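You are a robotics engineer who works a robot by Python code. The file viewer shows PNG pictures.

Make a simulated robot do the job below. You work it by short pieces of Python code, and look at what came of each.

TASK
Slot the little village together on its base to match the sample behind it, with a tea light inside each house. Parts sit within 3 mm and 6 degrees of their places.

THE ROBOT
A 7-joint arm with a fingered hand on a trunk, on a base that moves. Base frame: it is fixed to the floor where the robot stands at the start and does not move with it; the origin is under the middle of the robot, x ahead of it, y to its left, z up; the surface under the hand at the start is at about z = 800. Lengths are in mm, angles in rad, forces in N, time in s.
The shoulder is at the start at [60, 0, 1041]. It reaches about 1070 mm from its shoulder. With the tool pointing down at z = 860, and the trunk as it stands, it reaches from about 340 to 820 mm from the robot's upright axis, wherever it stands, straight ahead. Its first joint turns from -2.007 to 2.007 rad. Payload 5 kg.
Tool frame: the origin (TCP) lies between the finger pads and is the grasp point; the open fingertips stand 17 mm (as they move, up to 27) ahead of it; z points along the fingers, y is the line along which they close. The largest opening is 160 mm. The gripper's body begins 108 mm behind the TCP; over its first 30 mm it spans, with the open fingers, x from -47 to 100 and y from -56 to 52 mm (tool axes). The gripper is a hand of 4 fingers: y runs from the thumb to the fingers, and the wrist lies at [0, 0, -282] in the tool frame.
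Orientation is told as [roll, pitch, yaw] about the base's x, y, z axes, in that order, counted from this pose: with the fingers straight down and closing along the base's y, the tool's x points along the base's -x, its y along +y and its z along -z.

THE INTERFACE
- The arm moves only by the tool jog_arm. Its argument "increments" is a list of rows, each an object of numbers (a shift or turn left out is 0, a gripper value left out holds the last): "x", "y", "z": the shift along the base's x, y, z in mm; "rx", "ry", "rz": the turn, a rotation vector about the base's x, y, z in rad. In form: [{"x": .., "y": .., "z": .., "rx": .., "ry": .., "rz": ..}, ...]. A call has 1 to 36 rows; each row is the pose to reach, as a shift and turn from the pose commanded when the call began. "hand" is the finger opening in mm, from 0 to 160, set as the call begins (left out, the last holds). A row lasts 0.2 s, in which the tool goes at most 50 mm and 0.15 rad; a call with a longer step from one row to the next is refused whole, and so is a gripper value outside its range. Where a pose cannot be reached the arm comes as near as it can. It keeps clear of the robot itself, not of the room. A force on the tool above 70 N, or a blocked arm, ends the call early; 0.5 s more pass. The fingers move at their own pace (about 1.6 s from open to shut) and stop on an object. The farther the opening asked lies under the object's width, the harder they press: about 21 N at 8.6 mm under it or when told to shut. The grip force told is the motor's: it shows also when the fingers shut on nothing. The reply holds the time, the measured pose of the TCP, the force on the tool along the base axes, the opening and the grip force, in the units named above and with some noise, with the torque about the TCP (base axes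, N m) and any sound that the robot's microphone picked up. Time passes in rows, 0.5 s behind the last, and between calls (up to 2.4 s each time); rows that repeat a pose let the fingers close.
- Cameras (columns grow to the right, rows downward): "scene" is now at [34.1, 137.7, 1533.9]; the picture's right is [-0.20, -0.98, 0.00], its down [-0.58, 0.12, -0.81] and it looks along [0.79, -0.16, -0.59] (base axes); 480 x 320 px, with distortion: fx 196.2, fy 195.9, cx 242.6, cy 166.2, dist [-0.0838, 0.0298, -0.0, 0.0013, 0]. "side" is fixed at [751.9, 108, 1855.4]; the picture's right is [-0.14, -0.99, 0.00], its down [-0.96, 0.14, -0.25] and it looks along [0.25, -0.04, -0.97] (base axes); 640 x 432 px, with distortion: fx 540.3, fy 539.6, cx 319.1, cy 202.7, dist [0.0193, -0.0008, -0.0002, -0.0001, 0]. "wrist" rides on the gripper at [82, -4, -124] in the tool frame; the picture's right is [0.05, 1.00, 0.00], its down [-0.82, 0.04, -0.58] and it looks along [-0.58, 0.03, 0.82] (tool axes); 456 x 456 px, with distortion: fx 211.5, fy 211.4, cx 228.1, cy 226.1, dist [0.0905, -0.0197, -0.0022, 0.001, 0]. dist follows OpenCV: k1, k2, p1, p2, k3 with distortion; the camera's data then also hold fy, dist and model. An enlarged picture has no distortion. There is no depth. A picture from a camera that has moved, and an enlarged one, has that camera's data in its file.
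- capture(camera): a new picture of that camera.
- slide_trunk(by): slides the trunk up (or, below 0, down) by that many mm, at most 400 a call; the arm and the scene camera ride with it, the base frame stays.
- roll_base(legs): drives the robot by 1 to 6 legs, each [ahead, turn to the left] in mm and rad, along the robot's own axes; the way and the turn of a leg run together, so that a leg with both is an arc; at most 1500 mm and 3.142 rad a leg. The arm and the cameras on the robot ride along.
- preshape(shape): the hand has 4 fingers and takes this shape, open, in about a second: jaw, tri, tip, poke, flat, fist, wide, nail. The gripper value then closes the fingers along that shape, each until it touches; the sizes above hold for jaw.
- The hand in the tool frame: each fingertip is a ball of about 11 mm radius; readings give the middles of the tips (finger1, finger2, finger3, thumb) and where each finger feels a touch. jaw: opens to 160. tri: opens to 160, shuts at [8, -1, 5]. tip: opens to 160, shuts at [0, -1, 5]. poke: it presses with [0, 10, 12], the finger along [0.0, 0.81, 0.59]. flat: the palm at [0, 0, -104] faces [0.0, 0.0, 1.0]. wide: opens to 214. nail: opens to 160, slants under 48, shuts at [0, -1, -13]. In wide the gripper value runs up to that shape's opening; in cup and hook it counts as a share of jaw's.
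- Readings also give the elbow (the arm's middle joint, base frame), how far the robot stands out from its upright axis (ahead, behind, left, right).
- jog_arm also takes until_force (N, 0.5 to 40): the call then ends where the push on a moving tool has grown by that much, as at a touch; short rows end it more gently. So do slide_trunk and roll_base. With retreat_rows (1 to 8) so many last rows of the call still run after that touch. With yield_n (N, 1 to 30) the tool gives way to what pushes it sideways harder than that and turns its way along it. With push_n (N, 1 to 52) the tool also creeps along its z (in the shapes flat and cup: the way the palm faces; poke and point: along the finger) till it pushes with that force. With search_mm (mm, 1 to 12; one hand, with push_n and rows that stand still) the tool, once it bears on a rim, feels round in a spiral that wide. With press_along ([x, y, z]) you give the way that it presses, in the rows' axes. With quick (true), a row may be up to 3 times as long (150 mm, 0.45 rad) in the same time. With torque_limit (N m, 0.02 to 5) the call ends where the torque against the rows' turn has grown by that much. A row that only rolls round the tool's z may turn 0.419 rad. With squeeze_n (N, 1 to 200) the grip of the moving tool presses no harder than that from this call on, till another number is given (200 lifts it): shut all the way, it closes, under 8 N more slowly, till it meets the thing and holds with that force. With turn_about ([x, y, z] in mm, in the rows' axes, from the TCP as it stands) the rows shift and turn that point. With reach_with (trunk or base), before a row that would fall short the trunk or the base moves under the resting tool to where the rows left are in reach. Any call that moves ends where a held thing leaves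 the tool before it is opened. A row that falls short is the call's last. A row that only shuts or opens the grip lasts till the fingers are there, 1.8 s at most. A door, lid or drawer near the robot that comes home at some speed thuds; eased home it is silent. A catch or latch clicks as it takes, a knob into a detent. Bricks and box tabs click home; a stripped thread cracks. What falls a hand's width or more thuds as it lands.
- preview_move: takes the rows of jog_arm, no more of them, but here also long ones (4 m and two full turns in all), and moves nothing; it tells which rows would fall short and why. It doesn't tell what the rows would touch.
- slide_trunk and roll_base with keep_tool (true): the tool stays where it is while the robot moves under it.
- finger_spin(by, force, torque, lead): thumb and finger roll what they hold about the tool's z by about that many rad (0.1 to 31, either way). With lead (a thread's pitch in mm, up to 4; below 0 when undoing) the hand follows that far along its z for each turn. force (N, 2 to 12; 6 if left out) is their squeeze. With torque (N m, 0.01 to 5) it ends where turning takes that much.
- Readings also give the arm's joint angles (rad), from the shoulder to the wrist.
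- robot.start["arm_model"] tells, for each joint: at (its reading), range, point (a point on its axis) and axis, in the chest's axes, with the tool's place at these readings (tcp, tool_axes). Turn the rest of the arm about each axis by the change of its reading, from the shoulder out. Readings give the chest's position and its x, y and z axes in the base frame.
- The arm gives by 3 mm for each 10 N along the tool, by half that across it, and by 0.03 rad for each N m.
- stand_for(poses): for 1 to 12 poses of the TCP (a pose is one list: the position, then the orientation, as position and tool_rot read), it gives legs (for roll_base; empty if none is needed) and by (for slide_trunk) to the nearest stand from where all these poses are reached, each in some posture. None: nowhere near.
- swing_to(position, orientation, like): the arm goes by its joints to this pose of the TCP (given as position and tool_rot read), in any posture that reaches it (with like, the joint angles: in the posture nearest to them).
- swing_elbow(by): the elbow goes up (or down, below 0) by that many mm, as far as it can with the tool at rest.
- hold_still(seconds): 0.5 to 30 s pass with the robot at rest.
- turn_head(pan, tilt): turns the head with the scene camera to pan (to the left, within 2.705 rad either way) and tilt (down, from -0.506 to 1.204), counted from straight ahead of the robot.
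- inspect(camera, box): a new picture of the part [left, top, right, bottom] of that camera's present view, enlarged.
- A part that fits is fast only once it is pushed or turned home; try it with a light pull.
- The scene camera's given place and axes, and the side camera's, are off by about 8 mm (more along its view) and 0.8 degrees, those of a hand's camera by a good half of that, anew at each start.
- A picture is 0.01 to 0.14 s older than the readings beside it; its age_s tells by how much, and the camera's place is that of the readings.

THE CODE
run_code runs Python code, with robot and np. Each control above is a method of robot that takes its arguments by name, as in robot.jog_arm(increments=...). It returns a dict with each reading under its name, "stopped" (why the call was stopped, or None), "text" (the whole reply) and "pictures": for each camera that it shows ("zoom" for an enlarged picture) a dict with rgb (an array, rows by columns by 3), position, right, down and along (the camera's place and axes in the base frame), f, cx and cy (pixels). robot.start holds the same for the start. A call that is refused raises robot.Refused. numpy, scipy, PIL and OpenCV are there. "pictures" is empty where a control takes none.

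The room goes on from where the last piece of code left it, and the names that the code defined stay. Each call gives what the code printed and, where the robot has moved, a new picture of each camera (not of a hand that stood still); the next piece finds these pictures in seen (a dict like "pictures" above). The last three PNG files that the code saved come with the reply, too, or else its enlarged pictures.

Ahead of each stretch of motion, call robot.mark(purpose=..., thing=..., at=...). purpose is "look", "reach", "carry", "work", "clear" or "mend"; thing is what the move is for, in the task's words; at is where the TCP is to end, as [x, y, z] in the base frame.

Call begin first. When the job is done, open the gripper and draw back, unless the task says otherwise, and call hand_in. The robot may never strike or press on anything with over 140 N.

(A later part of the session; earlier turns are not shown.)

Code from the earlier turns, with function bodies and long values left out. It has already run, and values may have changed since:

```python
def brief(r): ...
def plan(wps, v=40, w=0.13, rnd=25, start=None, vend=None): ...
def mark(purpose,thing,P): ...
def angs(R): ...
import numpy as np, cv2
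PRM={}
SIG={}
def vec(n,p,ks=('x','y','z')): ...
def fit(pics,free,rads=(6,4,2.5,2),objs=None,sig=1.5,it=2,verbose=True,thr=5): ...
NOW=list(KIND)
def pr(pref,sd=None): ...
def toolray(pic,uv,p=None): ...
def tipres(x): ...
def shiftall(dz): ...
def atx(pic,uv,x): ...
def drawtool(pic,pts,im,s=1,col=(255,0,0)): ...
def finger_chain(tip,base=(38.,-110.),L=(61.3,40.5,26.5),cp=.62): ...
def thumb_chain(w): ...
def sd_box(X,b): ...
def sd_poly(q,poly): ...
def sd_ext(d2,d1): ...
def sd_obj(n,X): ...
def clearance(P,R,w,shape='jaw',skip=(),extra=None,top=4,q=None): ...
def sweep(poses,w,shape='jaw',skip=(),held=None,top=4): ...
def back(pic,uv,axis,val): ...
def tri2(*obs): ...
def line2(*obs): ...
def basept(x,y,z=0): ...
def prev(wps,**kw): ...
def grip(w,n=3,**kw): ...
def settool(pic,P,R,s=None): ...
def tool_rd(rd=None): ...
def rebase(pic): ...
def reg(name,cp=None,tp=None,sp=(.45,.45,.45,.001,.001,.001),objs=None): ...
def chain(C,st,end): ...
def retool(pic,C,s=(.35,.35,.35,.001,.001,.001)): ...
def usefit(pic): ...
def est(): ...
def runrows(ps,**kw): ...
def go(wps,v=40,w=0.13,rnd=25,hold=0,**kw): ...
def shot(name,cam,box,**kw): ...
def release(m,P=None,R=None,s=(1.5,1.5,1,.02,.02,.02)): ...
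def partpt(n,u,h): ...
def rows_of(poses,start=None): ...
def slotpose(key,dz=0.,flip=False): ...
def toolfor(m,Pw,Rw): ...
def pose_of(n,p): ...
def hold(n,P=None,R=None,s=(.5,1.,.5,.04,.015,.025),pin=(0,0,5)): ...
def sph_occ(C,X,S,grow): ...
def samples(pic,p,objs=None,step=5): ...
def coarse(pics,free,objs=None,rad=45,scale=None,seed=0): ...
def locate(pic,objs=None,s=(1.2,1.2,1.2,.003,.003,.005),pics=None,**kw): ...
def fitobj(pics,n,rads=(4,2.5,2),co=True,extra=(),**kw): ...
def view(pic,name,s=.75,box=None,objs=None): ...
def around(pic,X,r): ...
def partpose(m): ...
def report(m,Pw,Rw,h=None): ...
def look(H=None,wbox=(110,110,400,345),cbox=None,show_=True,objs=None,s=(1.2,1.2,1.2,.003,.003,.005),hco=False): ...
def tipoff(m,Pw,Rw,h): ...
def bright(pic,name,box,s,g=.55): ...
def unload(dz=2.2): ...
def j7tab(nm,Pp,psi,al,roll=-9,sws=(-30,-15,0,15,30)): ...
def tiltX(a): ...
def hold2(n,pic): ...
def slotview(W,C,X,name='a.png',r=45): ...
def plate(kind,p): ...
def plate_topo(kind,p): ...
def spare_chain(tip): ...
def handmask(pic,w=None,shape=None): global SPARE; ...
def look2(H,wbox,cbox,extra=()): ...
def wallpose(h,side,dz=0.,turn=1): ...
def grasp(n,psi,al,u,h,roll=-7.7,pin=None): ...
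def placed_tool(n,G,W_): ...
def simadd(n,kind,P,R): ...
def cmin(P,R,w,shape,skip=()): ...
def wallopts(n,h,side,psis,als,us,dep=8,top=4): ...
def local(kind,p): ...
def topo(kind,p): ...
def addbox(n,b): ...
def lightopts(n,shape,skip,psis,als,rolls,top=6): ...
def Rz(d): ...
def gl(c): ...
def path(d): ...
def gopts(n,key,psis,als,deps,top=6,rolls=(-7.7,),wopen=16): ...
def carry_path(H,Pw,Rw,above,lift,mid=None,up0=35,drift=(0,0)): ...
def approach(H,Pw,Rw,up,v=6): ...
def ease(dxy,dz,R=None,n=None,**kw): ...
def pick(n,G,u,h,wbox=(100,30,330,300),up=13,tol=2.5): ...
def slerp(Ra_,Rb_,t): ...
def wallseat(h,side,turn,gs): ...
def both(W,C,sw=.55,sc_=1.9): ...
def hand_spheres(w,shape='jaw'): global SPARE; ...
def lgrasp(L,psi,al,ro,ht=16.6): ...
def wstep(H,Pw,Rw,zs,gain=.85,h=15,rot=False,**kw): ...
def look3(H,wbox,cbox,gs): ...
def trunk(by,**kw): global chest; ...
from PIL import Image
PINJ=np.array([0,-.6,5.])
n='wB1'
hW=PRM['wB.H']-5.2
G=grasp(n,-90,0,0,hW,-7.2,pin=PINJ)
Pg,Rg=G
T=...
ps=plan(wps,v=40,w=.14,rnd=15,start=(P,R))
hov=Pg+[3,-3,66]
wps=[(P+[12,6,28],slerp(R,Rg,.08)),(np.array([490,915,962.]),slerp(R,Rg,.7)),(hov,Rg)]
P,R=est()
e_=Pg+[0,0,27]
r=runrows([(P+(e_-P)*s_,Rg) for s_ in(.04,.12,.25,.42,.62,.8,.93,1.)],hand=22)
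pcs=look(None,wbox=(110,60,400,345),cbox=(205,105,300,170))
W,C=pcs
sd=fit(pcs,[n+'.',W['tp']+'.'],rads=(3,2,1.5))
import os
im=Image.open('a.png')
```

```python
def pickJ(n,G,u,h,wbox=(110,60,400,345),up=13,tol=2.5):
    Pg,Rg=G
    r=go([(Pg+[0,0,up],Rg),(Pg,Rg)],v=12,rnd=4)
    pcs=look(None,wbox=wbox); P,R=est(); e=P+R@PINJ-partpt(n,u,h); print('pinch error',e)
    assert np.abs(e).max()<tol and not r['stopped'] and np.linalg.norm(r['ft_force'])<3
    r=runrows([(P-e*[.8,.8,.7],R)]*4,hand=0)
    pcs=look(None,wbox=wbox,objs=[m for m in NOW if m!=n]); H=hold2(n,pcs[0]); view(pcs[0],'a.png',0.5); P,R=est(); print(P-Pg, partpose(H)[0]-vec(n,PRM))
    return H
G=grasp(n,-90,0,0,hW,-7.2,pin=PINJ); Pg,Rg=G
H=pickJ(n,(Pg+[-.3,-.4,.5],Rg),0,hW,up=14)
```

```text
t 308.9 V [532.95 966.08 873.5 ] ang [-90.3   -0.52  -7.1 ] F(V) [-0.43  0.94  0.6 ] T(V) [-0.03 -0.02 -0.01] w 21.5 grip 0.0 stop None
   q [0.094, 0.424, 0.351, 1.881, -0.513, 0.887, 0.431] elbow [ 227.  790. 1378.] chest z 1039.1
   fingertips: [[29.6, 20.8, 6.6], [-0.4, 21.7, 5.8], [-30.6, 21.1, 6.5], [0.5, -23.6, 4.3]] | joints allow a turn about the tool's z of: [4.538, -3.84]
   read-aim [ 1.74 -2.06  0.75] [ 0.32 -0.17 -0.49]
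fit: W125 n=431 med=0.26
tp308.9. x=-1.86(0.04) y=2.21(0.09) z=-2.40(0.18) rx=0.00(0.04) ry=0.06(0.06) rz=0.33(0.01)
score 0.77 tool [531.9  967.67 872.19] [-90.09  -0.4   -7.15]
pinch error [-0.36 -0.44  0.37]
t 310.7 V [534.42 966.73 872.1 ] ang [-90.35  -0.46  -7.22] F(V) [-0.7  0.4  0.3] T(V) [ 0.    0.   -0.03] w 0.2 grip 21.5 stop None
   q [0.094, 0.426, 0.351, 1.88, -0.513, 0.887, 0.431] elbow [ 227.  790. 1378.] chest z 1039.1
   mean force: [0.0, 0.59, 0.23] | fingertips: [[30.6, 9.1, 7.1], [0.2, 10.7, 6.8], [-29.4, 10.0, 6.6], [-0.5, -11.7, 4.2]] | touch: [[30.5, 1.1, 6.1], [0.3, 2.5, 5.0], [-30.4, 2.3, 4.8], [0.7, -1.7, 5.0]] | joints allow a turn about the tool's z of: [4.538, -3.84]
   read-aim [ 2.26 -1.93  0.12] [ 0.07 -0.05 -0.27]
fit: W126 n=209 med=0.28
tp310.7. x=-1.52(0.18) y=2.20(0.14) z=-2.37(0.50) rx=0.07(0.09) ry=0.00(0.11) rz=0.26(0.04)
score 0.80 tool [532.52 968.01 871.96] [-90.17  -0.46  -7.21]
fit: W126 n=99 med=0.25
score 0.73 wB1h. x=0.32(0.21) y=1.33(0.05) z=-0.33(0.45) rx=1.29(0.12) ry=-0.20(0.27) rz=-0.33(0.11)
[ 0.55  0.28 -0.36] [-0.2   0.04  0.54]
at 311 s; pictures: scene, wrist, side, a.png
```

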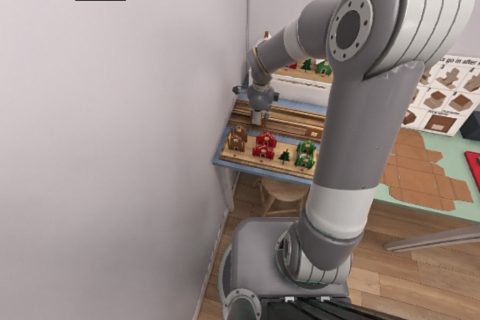

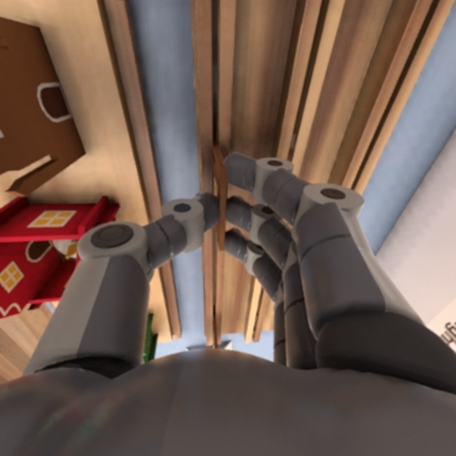

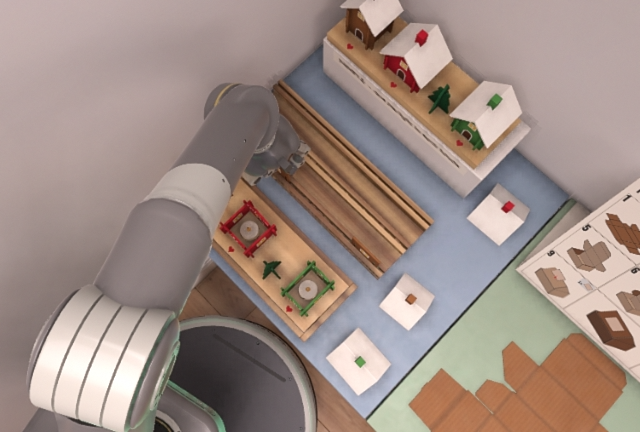

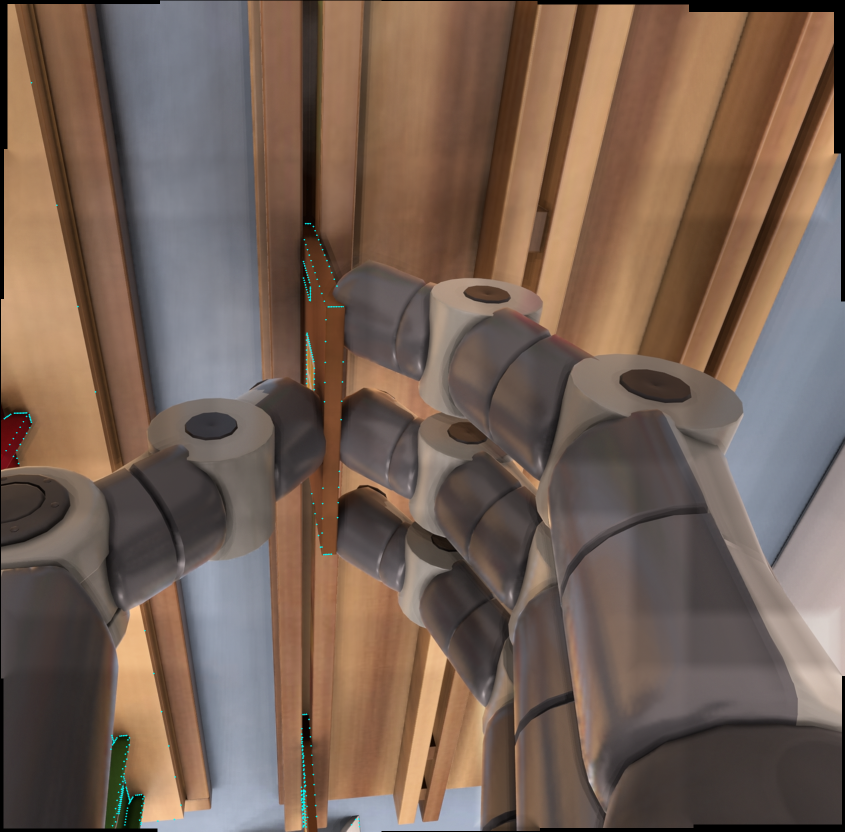

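```python
Pw,Rw=wallseat('B',1,1,('gB1p','gB2p')); print(Pw)
P,R=est()
Pt,Rt=toolfor(H,Pw+[0,1,92],Rw); print(Pt,angs(Rt))
wps=[(P+[0,0,50],R),(np.r_[P[0]-8,P[1]+6,975],slerp(R,Rt,.45)),(np.r_[Pt[0]+88,Pt[1]-38,1012],slerp(R,Rt,.92)),(Pt+[28,-3,28],Rt),(Pt+[0,0,14],Rt),(Pt,Rt)]
ps=[(P+[0,0,6],R)]+plan(wps,v=35,w=.13,rnd=12,start=(P+[0,0,6],R))
print(len(ps)); print(sweep(ps[2:],2,'jaw',skip=(),held=H,top=6))
prev(wps+[(Pt-[0,0,78],Rt)])
```

```text
from gables [-0.15  0.01  0.3 ]
[ 406.42 1051.42  820.14]
[ 406.87 1051.26  982.26] [-0.45 -0.54 -8.7 ]
19
[(8.6, 'gB2p', 'extra', 16), (8.8, 'gB1p', 'extra', 16), (11.9, 'wall', 'f+30.0', 16), (32.3, 'rail1', 'extra', 0), (46.3, 'rackfloor', 'extra', 0), (50.4, 'table', 'extra', 0)]
every row is in reach
at 311 s; pictures: scene, wrist, side
```

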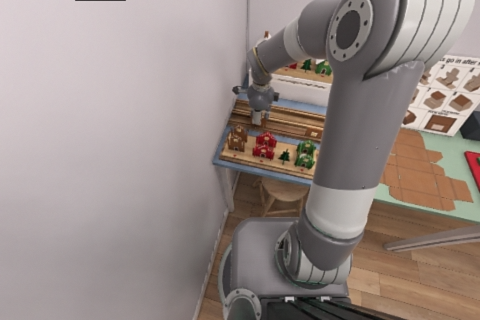

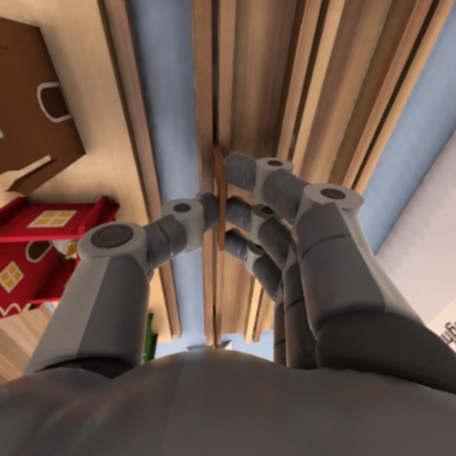

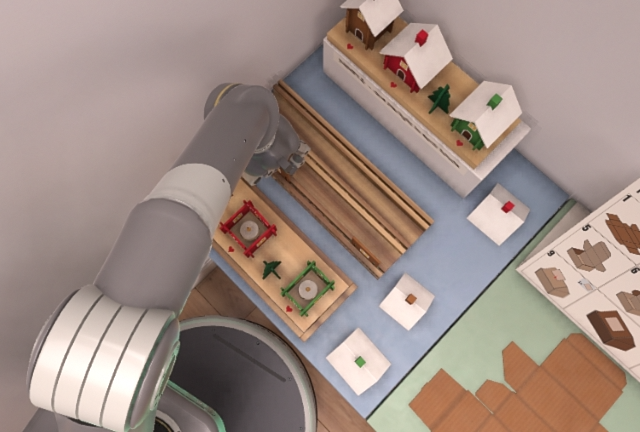

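```python
mark('carry','brown side wall',toolfor(H,Pw+[0,0,16],Rw)[0])
r=runrows(ps)
for k_ in ('x','y','z','rx','ry','rz'): SIG[H+'.'+k_]=dict(x=.7,y=1.5,z=.8,rx=.05,ry=.02,rz=.03)[k_]
gs=('gB1p','gB2p'); WB=(110,60,400,345); CB=(205,100,285,168)
W,C=look3(H,WB,CB,gs); report(H,Pw,Rw,0); report(H,Pw,Rw,36); both(W,C,.5,1.8)
```

```text
t 315.0 V [ 406.66 1050.96  982.7 ] ang [-0.4  -0.63 -8.65] F(V) [ 0.32 -0.24 -0.8 ] T(V) [0.01 0.02 0.04] w 0.2 grip 21.0 stop None
   q [0.305, 0.188, 0.744, 1.932, -0.319, 1.159, -1.211] elbow [ 140.  768. 1410.] chest z 1039.1
   fingertips: [[30.3, 8.5, 5.3], [0.2, 10.7, 6.8], [-30.6, 11.7, 5.8], [-0.5, -11.7, 4.2]] | touch: [[30.4, 0.4, 5.1], [0.5, 1.6, 4.5], [-31.0, 3.4, 4.9], [0.0, -2.5, 4.8]] | joints allow a turn about the tool's z of: [4.363, -2.269]
   read-aim [ 0.08 -0.79  0.4 ] [-0.11  0.17  0.1 ]
fit: W127 n=249 med=0.31
tp315.0. x=-2.46(0.32) y=2.80(0.28) z=-1.21(0.21) rx=-0.04(0.10) ry=0.16(0.11) rz=0.47(0.06)
score 0.76 tool [ 405.93 1051.85  983.43] [-0.24 -0.64 -8.66]
fit: W127 n=847 med=0.22 C127 n=737 med=0.21
wB1h. x=0.35 y=1.22 z=-0.35 rx=0.47 ry=-0.30 rz=-1.61
gB1p. x=381.29 y=1025.81 z=820.47 rx=0.01 ry=0.01 rz=0.30
gB2p. x=431.64 y=1026.65 z=820.47 rx=0.03 ry=0.03 rz=0.17
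offset at h=0.0 (part axes: across, along, up) [ 2.56  0.81 93.15] angles (in-plane, tilt, yaw) [-0.23 -0.7   1.43]
offset at h=36.0 (part axes: across, along, up) [ 2.12  0.95 93.15] angles (in-plane, tilt, yaw) [-0.23 -0.7   1.43]
at 315 s; pictures: scene, wrist, side, a.png
```

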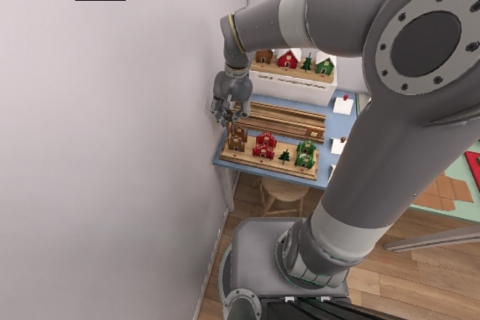

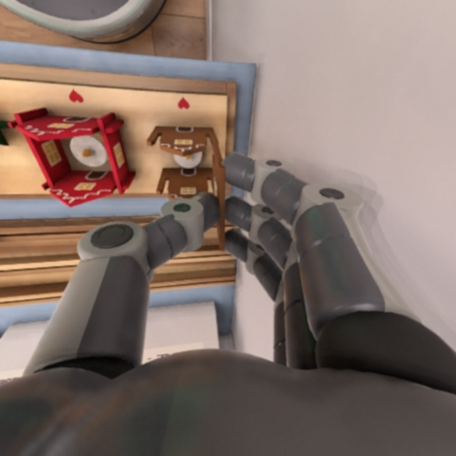

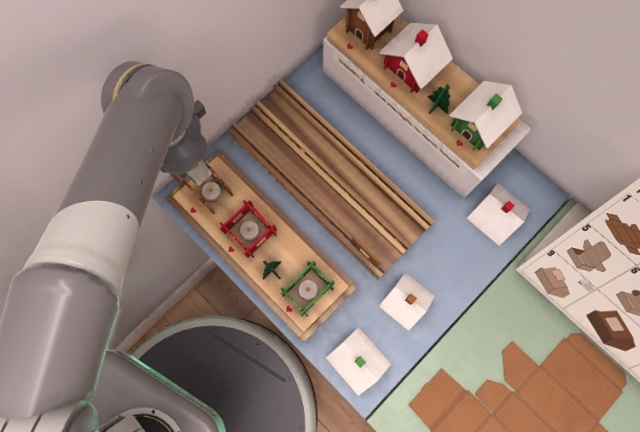

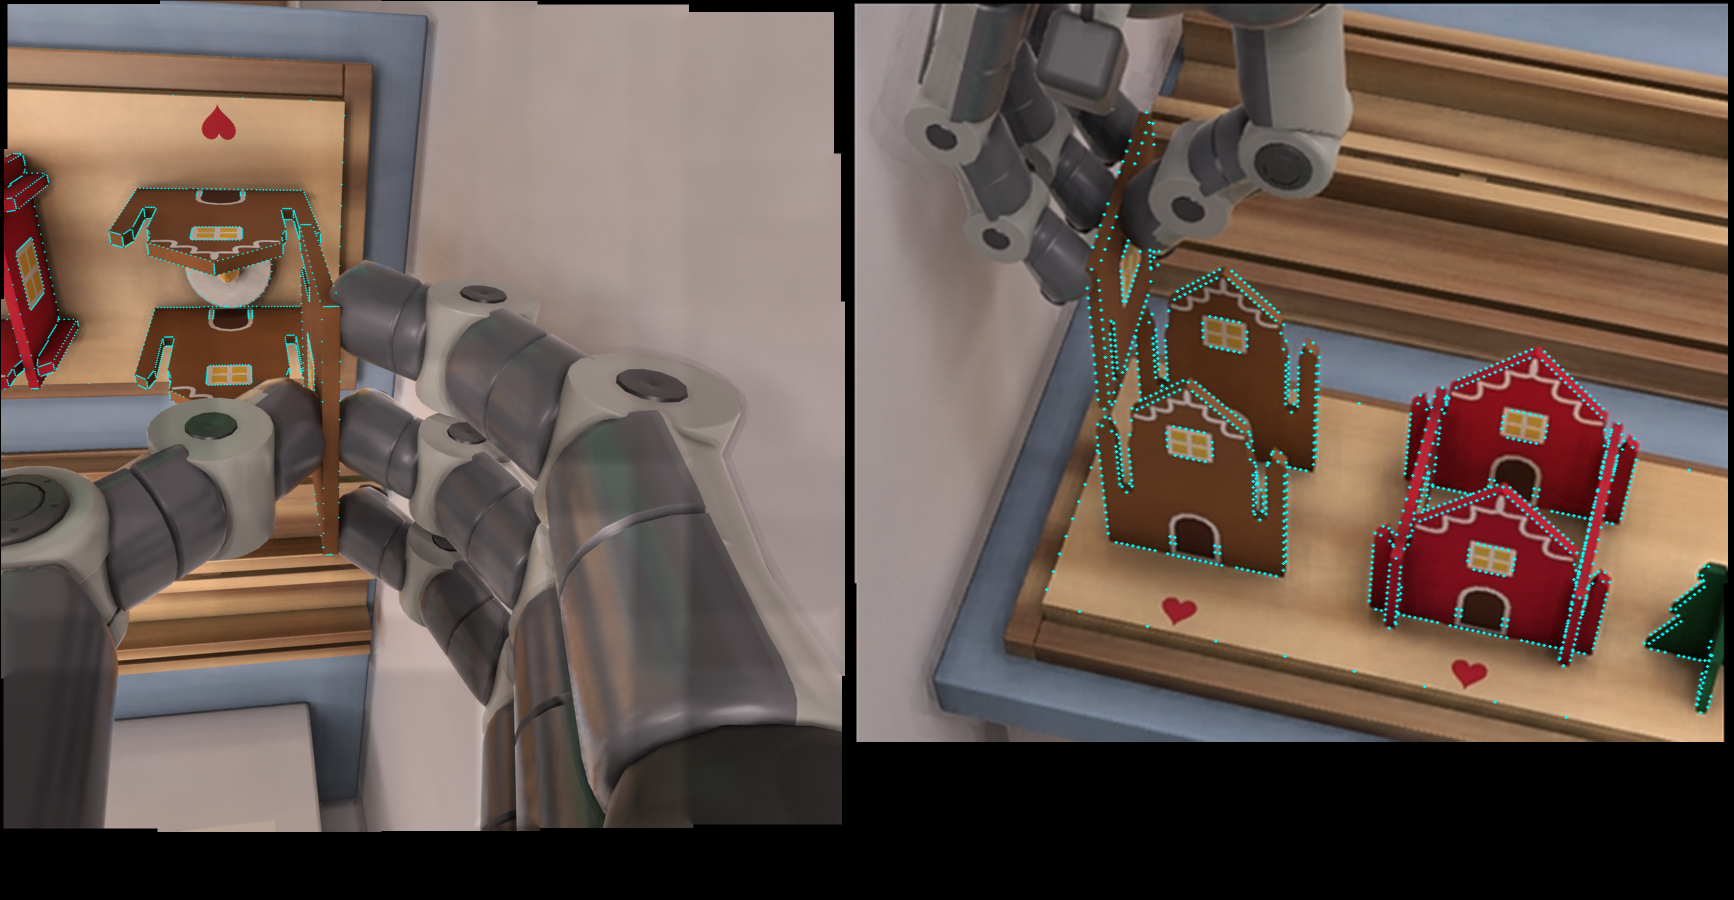

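```python
r=wstep(H,Pw,Rw,(84,72,59,49,44),gain=.8,h=20,rot=True,until_force=4)
W,C=look3(H,WB,CB,gs); report(H,Pw,Rw,0); report(H,Pw,Rw,36); both(W,C,.5,1.8)
```

```text
t 317.6 V [ 408.15 1048.61  934.5 ] ang [-1.89 -0.74 -8.08] F(V) [-0.1 -0.3  0.1] T(V) [-0.03 -0.    0.01] w 0.2 grip 20.9 stop None
   q [0.304, 0.267, 0.759, 1.993, -0.36, 1.018, -1.082] elbow [ 166.  765. 1406.] chest z 1039.3
   fingertips: [[30.3, 8.5, 5.3], [0.2, 10.7, 6.8], [-30.6, 11.7, 5.8], [-0.5, -11.7, 4.2]] | touch: [[29.9, -0.5, 4.9], [1.2, 2.6, 5.7], [-30.7, 2.9, 4.5], [0.5, -3.2, 5.4]] | joints allow a turn about the tool's z of: [4.363, -2.443]
   read-aim [ 2.29 -2.37 -0.16] [ 0.23 -0.09 -0.2 ]
fit: W128 n=151 med=0.26
tp317.6. x=-1.70(0.27) y=2.93(0.25) z=-1.61(0.22) rx=-0.00(0.12) ry=-0.01(0.13) rz=0.24(0.07)
score 0.77 tool [ 407.54 1050.62  933.89] [-1.9  -0.68 -7.99]
fit: W128 n=650 med=0.20 C128 n=657 med=0.23
wB1h. x=0.29 y=0.91 z=-0.10 rx=-0.05 ry=-0.32 rz=-2.06
gB1p. x=381.45 y=1025.83 z=820.42 rx=-0.04 ry=0.20 rz=0.02
gB2p. x=431.54 y=1026.65 z=820.20 rx=0.00 ry=-0.59 rz=0.04
offset at h=0.0 (part axes: across, along, up) [ 0.61 -0.97 43.33] angles (in-plane, tilt, yaw) [-0.22 -0.68  0.27]
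offset at h=36.0 (part axes: across, along, up) [ 0.18 -0.83 43.32] angles (in-plane, tilt, yaw) [-0.22 -0.68  0.27]
at 318 s; pictures: scene, wrist, side, a.png
```

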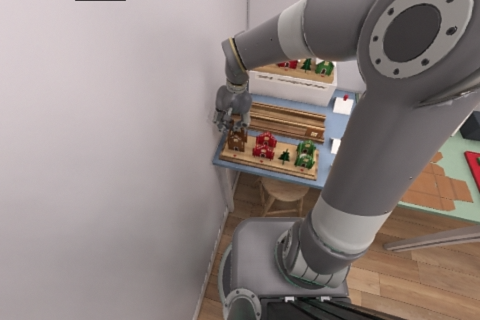

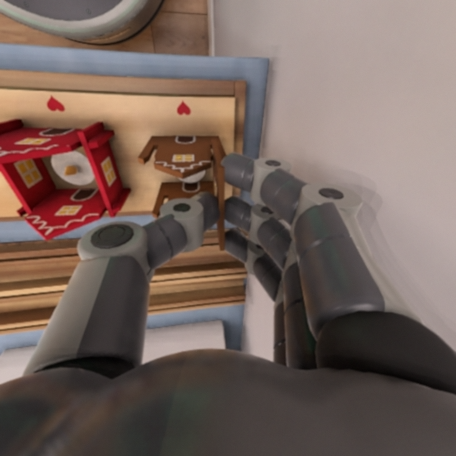

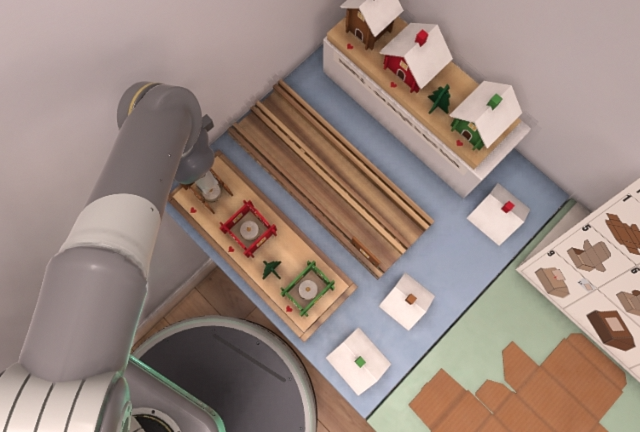

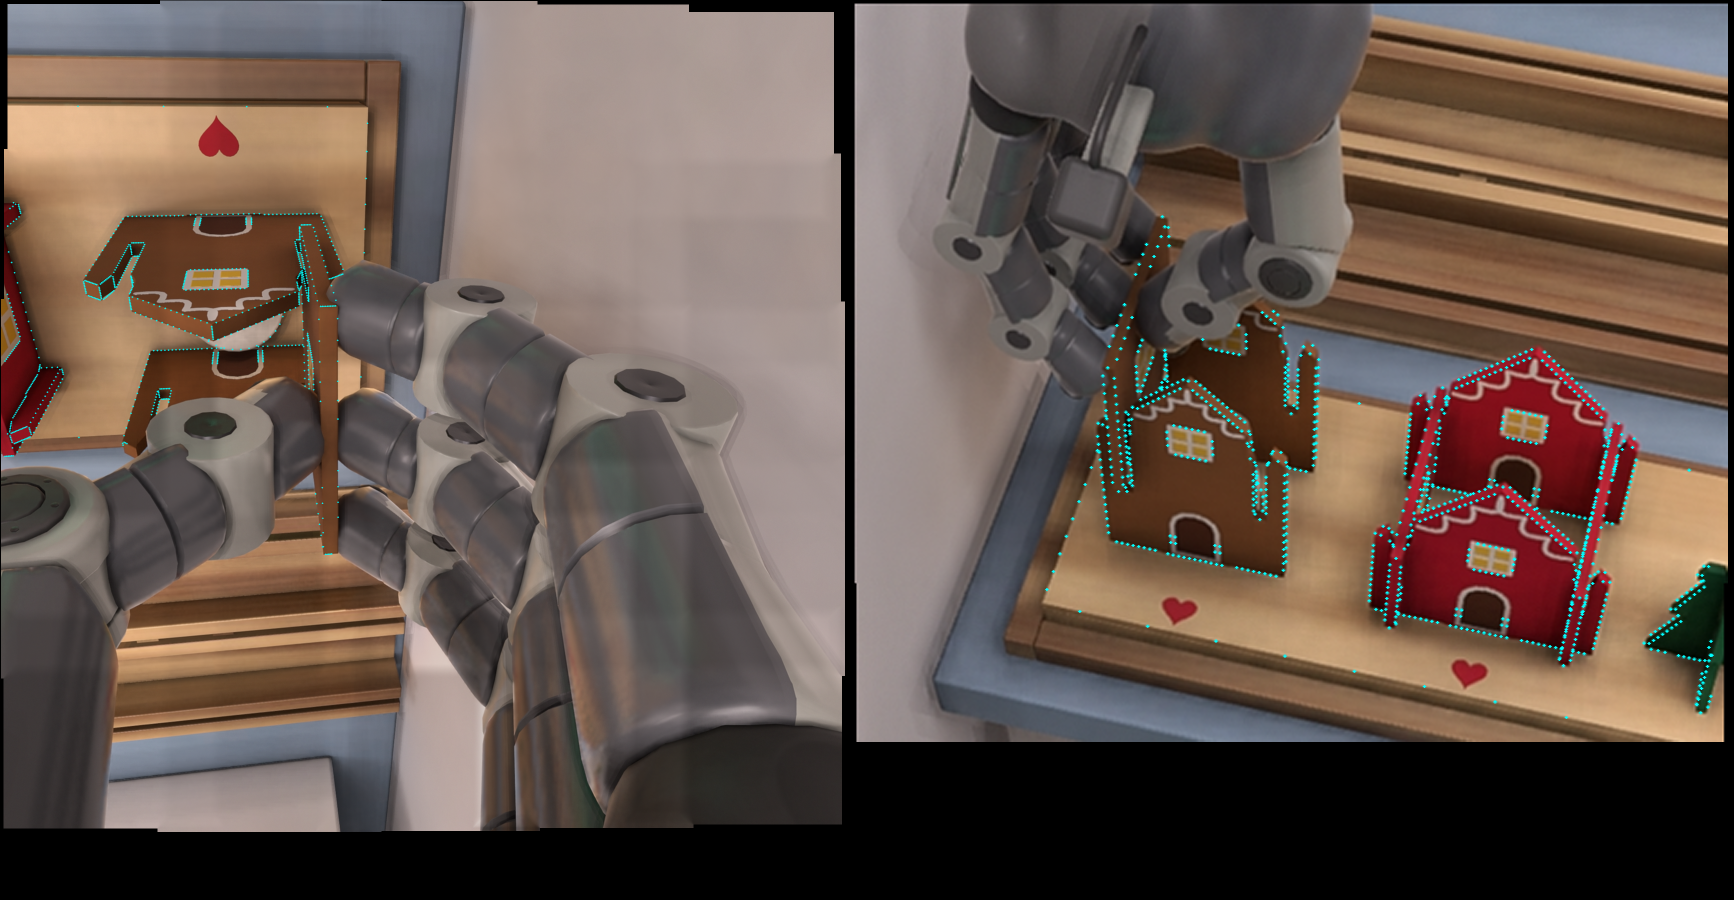

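```python
r=wstep(H,Pw,Rw,(39,35,31,27,24),gain=.75,h=22,until_force=4)
W,C=look3(H,WB,CB,gs); report(H,Pw,Rw,0); report(H,Pw,Rw,36); both(W,C,.5,1.8); print(clearance(*est(),2,'jaw',top=3))
```

```text
t 319.2 V [ 409.11 1048.89  913.9 ] ang [-1.89 -0.74 -8.08] F(V) [ 0.16 -0.12 -0.2 ] T(V) [-0.02  0.01  0.01] w 0.2 grip 21.3 stop None
   q [0.286, 0.298, 0.744, 2.016, -0.372, 0.96, -1.045] elbow [ 178.  768. 1401.] chest z 1039.3
   fingertips: [[30.3, 8.5, 5.3], [0.2, 10.7, 6.8], [-30.6, 11.7, 5.8], [-0.5, -11.7, 4.2]] | touch: [[30.4, -0.3, 5.2], [0.3, 0.3, 5.0], [-30.9, 2.2, 5.5], [0.3, -3.0, 5.2]] | joints allow a turn about the tool's z of: [4.363, -2.443]
   read-aim [ 2.6  -1.85 -0.78] [ 0.05 -0.   -0.  ]
fit: W129 n=83 med=0.13
tp319.2. x=-0.83(0.24) y=2.83(0.25) z=-2.22(0.29) rx=0.08(0.13) ry=-0.04(0.15) rz=0.30(0.08)
score 0.74 tool [ 407.75 1050.26  913.96] [-1.85 -0.65 -8.08]
fit: W129 n=549 med=0.17 C129 n=625 med=0.22
wB1h. x=0.38 y=0.79 z=-0.27 rx=-0.57 ry=0.16 rz=-2.49
gB1p. x=381.52 y=1025.98 z=820.47 rx=-0.01 ry=0.16 rz=0.05
gB2p. x=431.75 y=1026.64 z=820.33 rx=0.03 ry=0.32 rz=0.11
offset at h=0.0 (part axes: across, along, up) [ 0.87 -0.66 23.53] angles (in-plane, tilt, yaw) [ 0.14 -1.25  0.78]
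offset at h=36.0 (part axes: across, along, up) [ 0.08 -0.75 23.52] angles (in-plane, tilt, yaw) [ 0.14 -1.25  0.78]
[(5.2, 'gB2p', 'f-30.2'), (6.4, 'gB1p', 'f+30.2'), (11.3, 'wall', 'f+30.j1')]
at 319 s; pictures: scene, wrist, side, a.png
```

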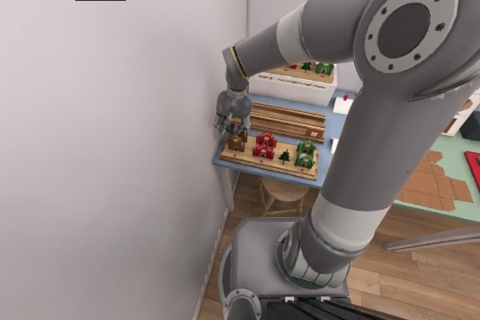

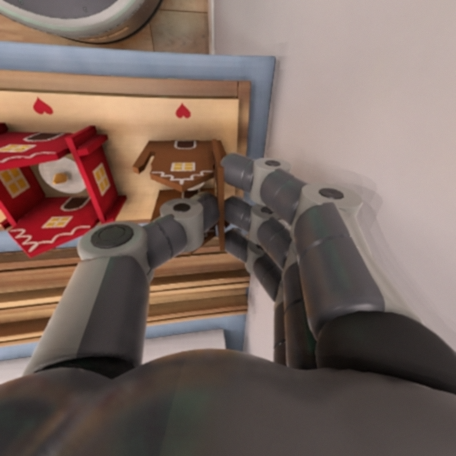

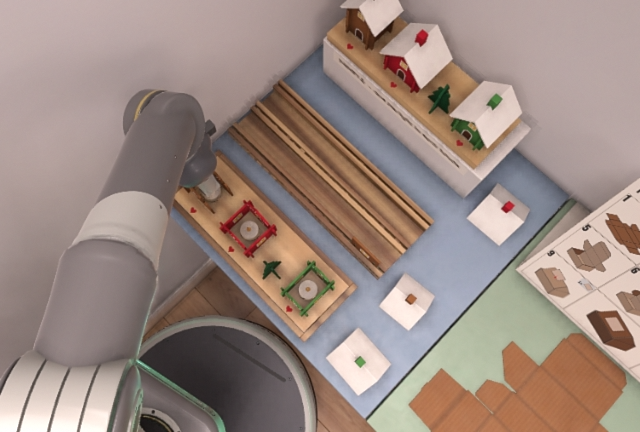

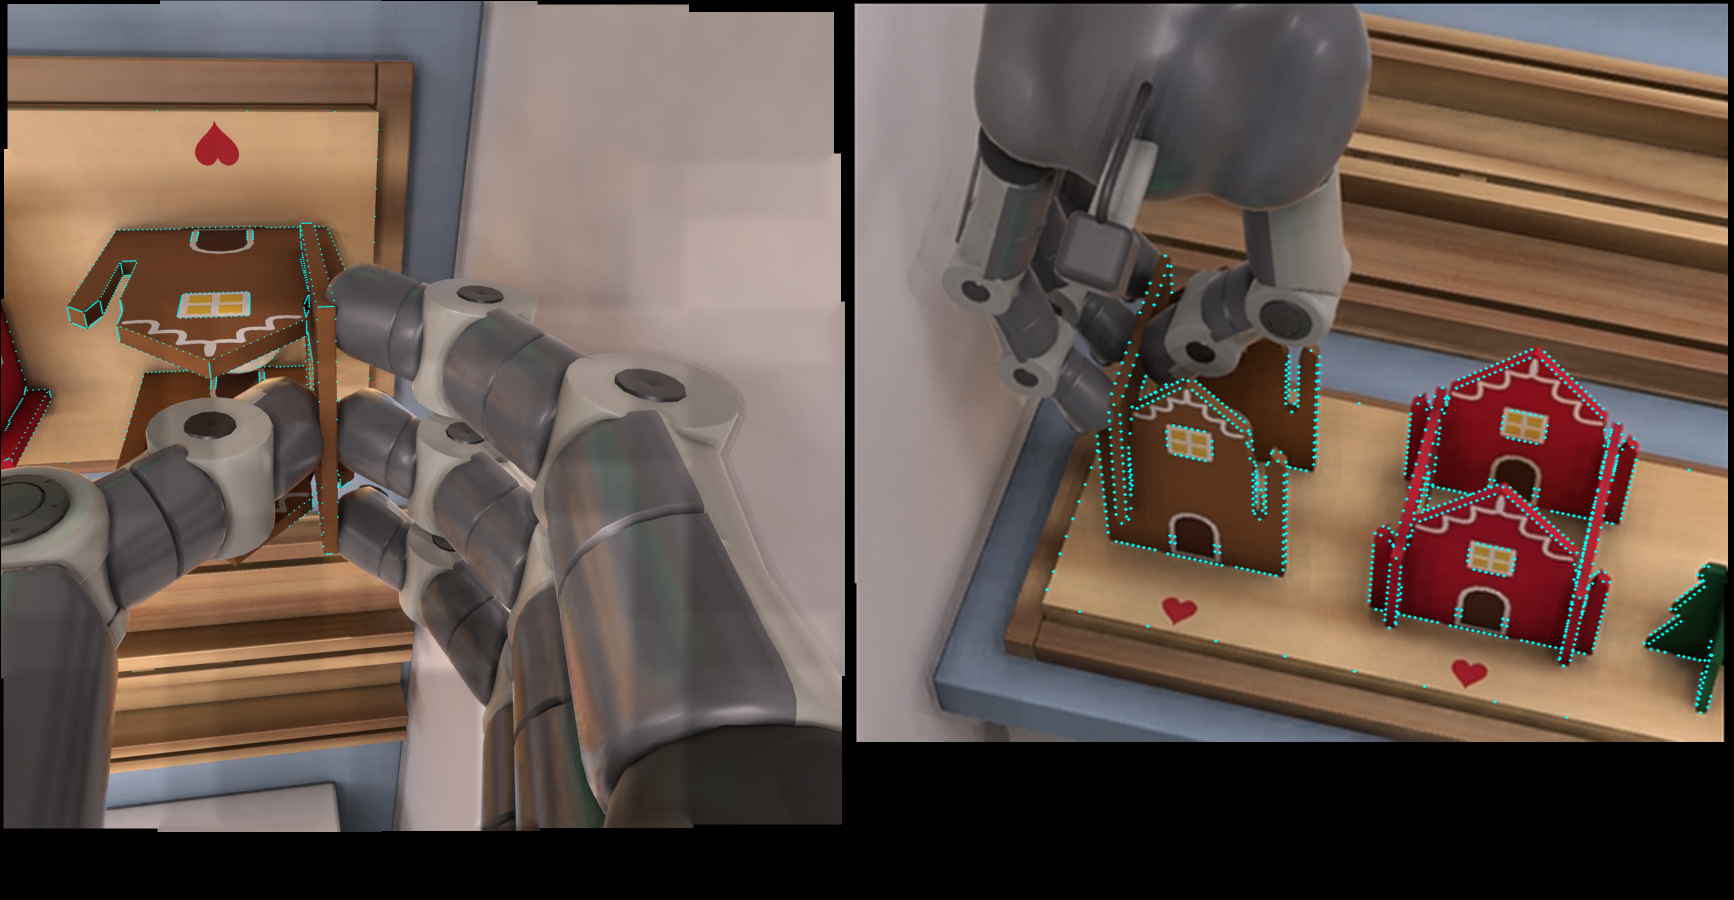

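```python
r=ease([-.45,-.1],6.0,n=3,until_force=3)
print(clearance(*est(),2,'jaw',top=3))
release(H,Pw,Rw,s=(.6,.6,6,.015,.015,.01)); P,R=est()
mark('clear','brown side wall',P+[0,-3,32])
r=runrows([(P+[0,y_,z],R) for y_,z in((0,0),(0,.3),(0,2),(-.5,9),(-2,22),(-3,32))],hand=13)
pcs=look(None,wbox=WB,cbox=CB,objs=[m for m in NOW if m!='wB1p']); W,C=pcs
sd=fit(pcs,['wB1p.','gB1p.','gB2p.',W['tp']+'.'],rads=(5,3,2,1.5)); usefit(W); pr(['wB1p.','gB1p.','gB2p.'],sd); both(W,C,.5,1.8)
```

```text
t 320.1 V [ 408.57 1048.17  908.2 ] ang [-1.89 -0.74 -8.08] F(V) [0.12 0.66 1.3 ] T(V) [-0.01  0.06 -0.05] w 0.2 grip 21.0 stop None
   q [0.281, 0.307, 0.74, 2.021, -0.375, 0.946, -1.035] elbow [ 183.  769. 1400.] chest z 1039.3
   fingertips: [[30.3, 8.5, 5.3], [0.2, 10.7, 6.8], [-30.6, 11.7, 5.8], [-0.5, -11.7, 4.2]] | touch: [[29.4, 1.9, 7.1], [0.0, 1.0, 5.4], [-31.9, 2.5, 5.1], [-0.5, -2.7, 5.5]] | joints allow a turn about the tool's z of: [4.363, -2.443]
   read-aim [ 1.8  -1.96  0.39] [ 0.01  0.08 -0.04]
[(-0.0, 'gB2p', 'f-30.2'), (1.6, 'gB1p', 'f+30.2'), (11.4, 'wall', 'f+30.j1')]
t 322.7 V [ 406.81 1045.12  941.  ] ang [-1.89 -0.69 -8.08] F(V) [0.16 0.38 0.9 ] T(V) [ 0.   -0.01 -0.01] w 11.8 grip 0.0 stop None
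   q [0.314, 0.244, 0.761, 1.998, -0.344, 1.03, -1.105] elbow [ 156.  764. 1408.] chest z 1039.3
   fingertips: [[30.1, 16.9, 7.4], [0.3, 17.5, 6.6], [-29.8, 16.4, 5.3], [0.0, -19.6, 4.6]] | joints allow a turn about the tool's z of: [4.189, -2.443]
   read-aim [-0.06 -2.05  0.79] [ 0.04 -0.02  0.01]
fit: W130 n=616 med=0.28
tp322.7. x=-2.08(0.05) y=2.18(0.05) z=-1.71(0.10) rx=0.15(0.03) ry=-0.14(0.03) rz=0.28(0.02)
score 0.79 tool [ 406.04 1046.51  940.47] [-1.86 -0.55 -8.16]
fit: C130 n=657 med=0.27
fit: W130 n=733 med=0.23 C130 n=650 med=0.22
wB1p. x=406.94(0.20) y=1051.13(0.09) z=819.78(0.53) rx=-0.00(0.25) ry=0.25(0.10) rz=90.37(0.09)
gB1p. x=381.48(0.08) y=1026.00(0.08) z=820.54(0.19) rx=-0.02(0.09) ry=0.17(0.10) rz=0.14(0.09)
gB2p. x=431.64(0.16) y=1026.60(0.08) z=820.31(0.34) rx=-0.03(0.11) ry=0.18(0.18) rz=0.06(0.17)
at 323 s; pictures: scene, wrist, side, a.png
```

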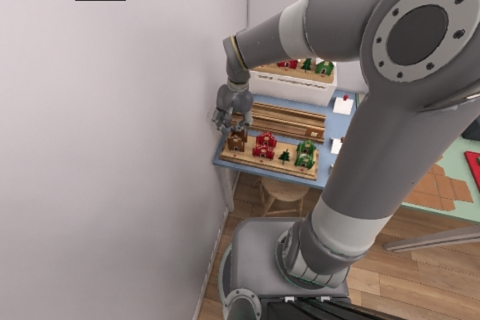

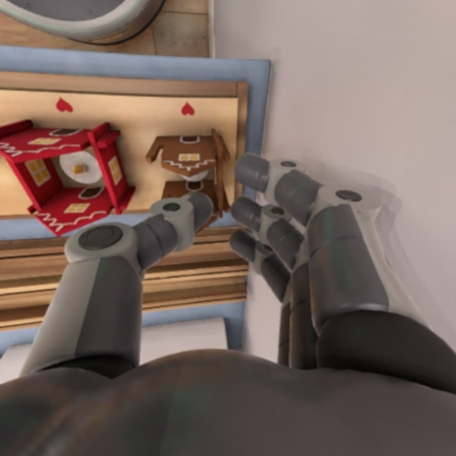

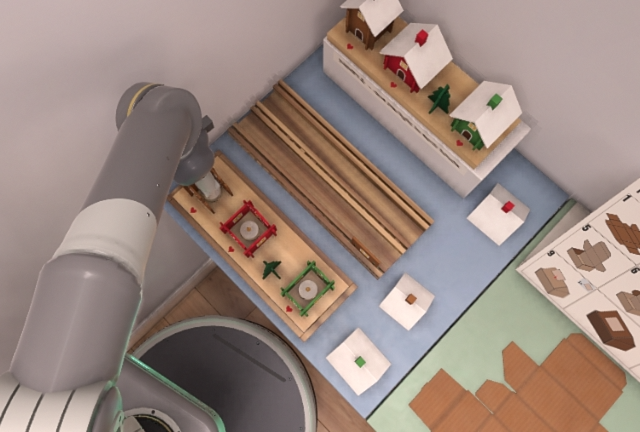

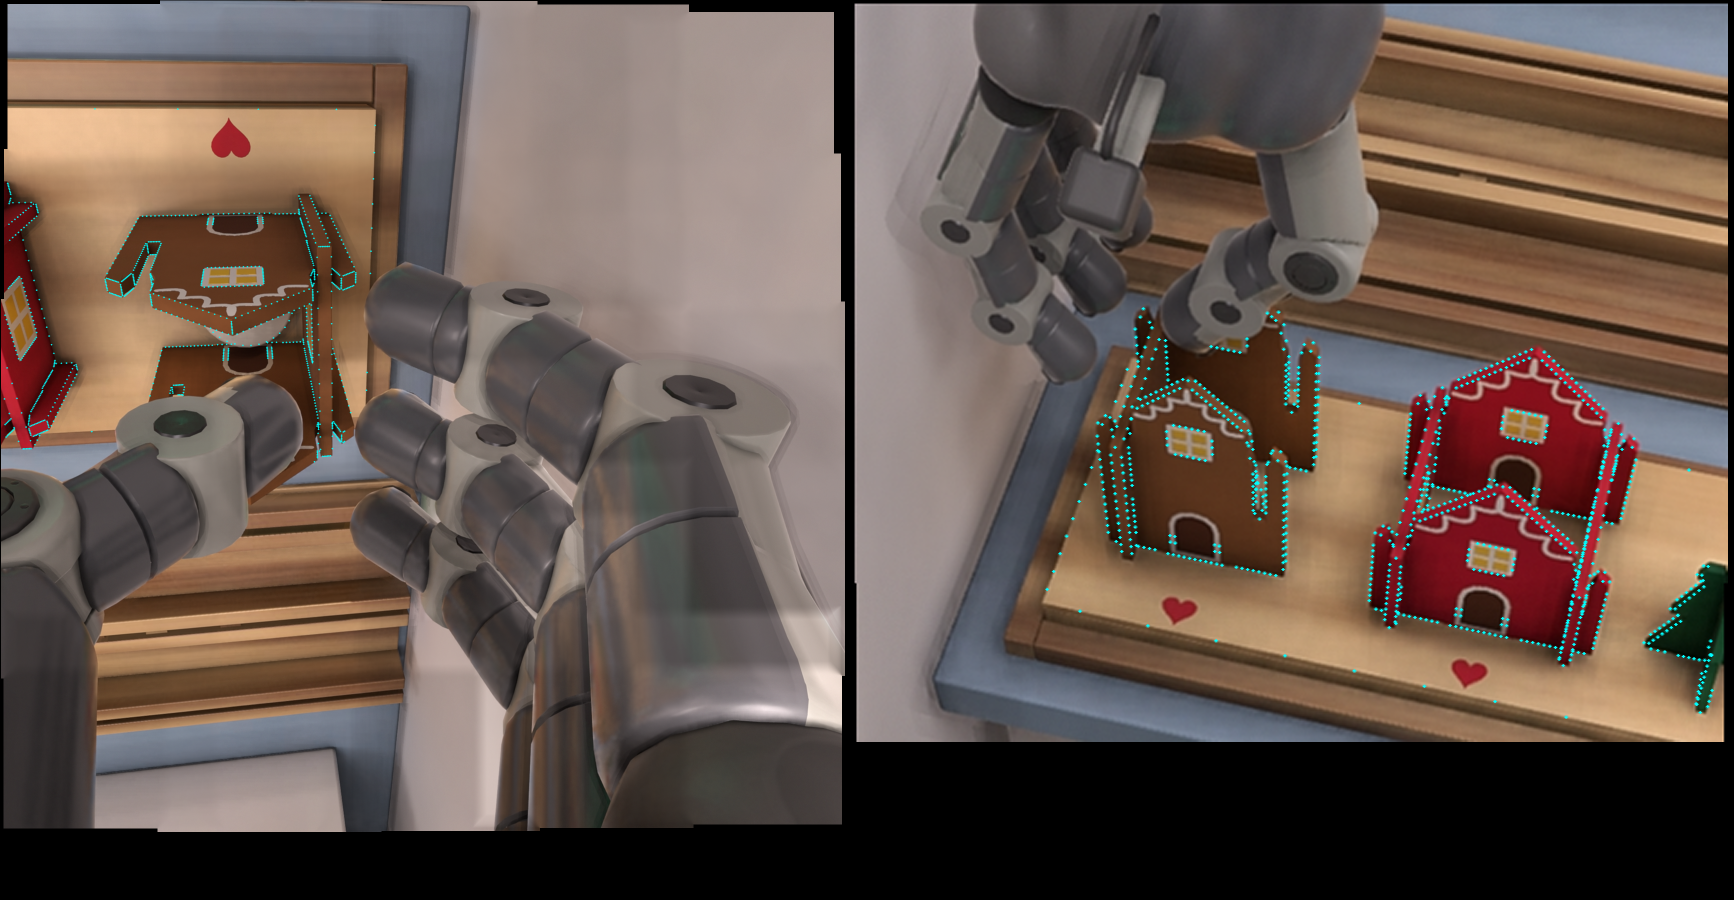

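```python
n='wB2'; G=grasp(n,-90,0,0,hW,-7.2,pin=PINJ); Pg,Rg=G
for dz in(20,17):
    T=placed_tool(n,G,wallpose('B',-1,dz,-1)); print(dz,T[0],angs(T[1]),clearance(*T,2,'jaw',skip=(n,),top=5),'| open',clearance(*T,14,'jaw',skip=(n,),top=4))
P,R=est()
wps=[(P+[3,-10,28],R),(np.array([470,940,975.]),slerp(R,Rg,.35)),(np.array([528,770,945.]),slerp(R,Rg,.92)),(Pg+[0,0,45],Rg),(Pg+[0,0,27],Rg)]
ps=plan(wps,v=42,w=.14,rnd=15,start=(P,R)); print(len(ps)); print(sweep(ps,21,'jaw',top=5))
prev(wps,w=.14); j7tab('place',T[0],-180,0,-7.2)
```

```text
20 [ 406.64 1001.2   910.67] [-179.83    0.     -7.2 ] [(3.2, 'gB1p', 'f-30.2'), (3.6, 'gB2p', 'f+30.2'), (26.0, 'wB1p', 'th.2'), (29.0, 'wall', 'wrist'), (39.1, 'gR2p', 'f-30.2')] | open [(7.7, 'gB1p', 'f-30.2'), (8.1, 'gB2p', 'f+30.2'), (20.6, 'wB1p', 'th.2'), (29.0, 'wall', 'wrist')]
17 [ 406.64 1001.2   907.67] [-179.83    0.     -7.2 ] [(0.9, 'gB1p', 'f-30.2'), (1.3, 'gB2p', 'f+30.2'), (24.1, 'wB1p', 'th.2'), (29.0, 'wall', 'wrist'), (37.0, 'gR2p', 'f-30.2')] | open [(5.6, 'gB1p', 'f-30.2'), (6.0, 'gB2p', 'f+30.2'), (18.8, 'wB1p', 'th.2'), (29.0, 'wall', 'wrist')]
15
[(14.6, 'wall', 'f+30.j1', 0), (15.2, 'wB2', 'th.2', 14), (22.4, 'gB1p', 'th.2', 0), (22.4, 'gB2p', 'th.2', 0), (34.8, 'gG2p', 'th.j1', 14)]
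every row is in reach
place -180 0 -30: j7 2.38 j6 1.35 elY 720 | -15: j7 2.22 j6 1.22 elY 772 | 0: j7 1.99 j6 1.15 elY 832 | 15: j7 1.73 j6 1.16 elY 896 | 30: j7 1.46 j6 1.24 elY 959
at 323 s; pictures: scene, wrist, side
```

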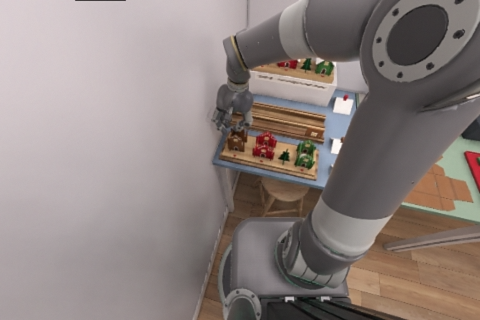

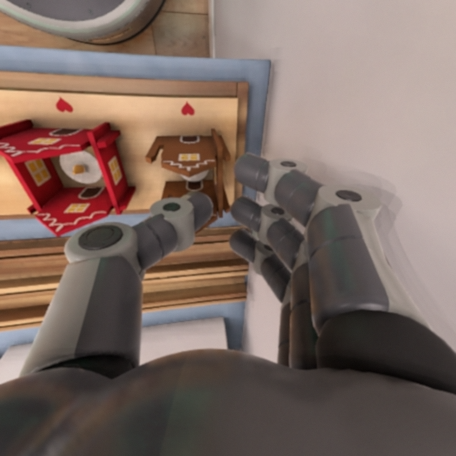

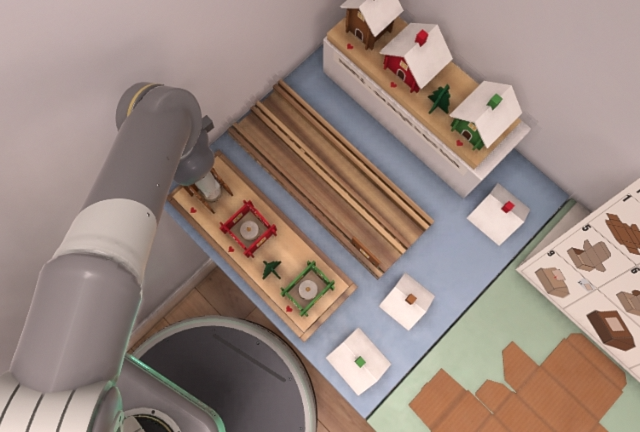

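```python
mark('reach','brown side wall',Pg)
r=go(wps,v=42,w=.14,rnd=15,hand=21)
pcs=look(None,wbox=(60,60,400,345),cbox=(270,105,350,184)); W,C=pcs
sd=fit(pcs,[n+'.',W['tp']+'.'],rads=(3,2,1.5)); usefit(W); pr([n+'.'],sd); both(W,C,.45,1.7); print(est()[0]-grasp(n,-90,0,0,hW,-7.2,pin=PINJ)[0])
```

```text
t 326.1 V [535.34 726.95 899.8 ] ang [-89.89  -0.11  -6.82] F(V) [-0.27 -1.04 -0.5 ] T(V) [-0.01 -0.   -0.01] w 19.5 grip 0.1 stop None
   q [0.585, 0.283, 0.342, 2.004, -0.365, 0.88, -0.157] elbow [ 175.  710. 1400.] chest z 1039.7
   fingertips: [[29.9, 21.0, 7.0], [-0.1, 21.1, 6.2], [-30.2, 21.4, 6.4], [0.0, -22.6, 4.7]] | joints allow a turn about the tool's z of: [5.236, -3.316]
   read-aim [ 2.55 -0.49  0.24] [ 0.11  0.3  -0.03]
fit: W131 n=726 med=0.42
tp326.1. x=-0.78(0.04) y=3.22(0.04) z=-2.16(0.05) rx=-0.07(0.03) ry=0.25(0.04) rz=0.29(0.02)
score 0.77 tool [534.29 728.25 898.72] [-89.89   0.    -6.73]
fit: C131 n=706 med=0.19
fit: W131 n=713 med=0.35 C131 n=696 med=0.18
wB2. x=532.92(0.07) y=727.08(0.16) z=801.45(0.26) rx=-0.02(0.16) ry=0.24(0.08) rz=0.07(0.06)
[ 1.25  1.13 26.8 ]
at 326 s; pictures: scene, wrist, side, a.png
```

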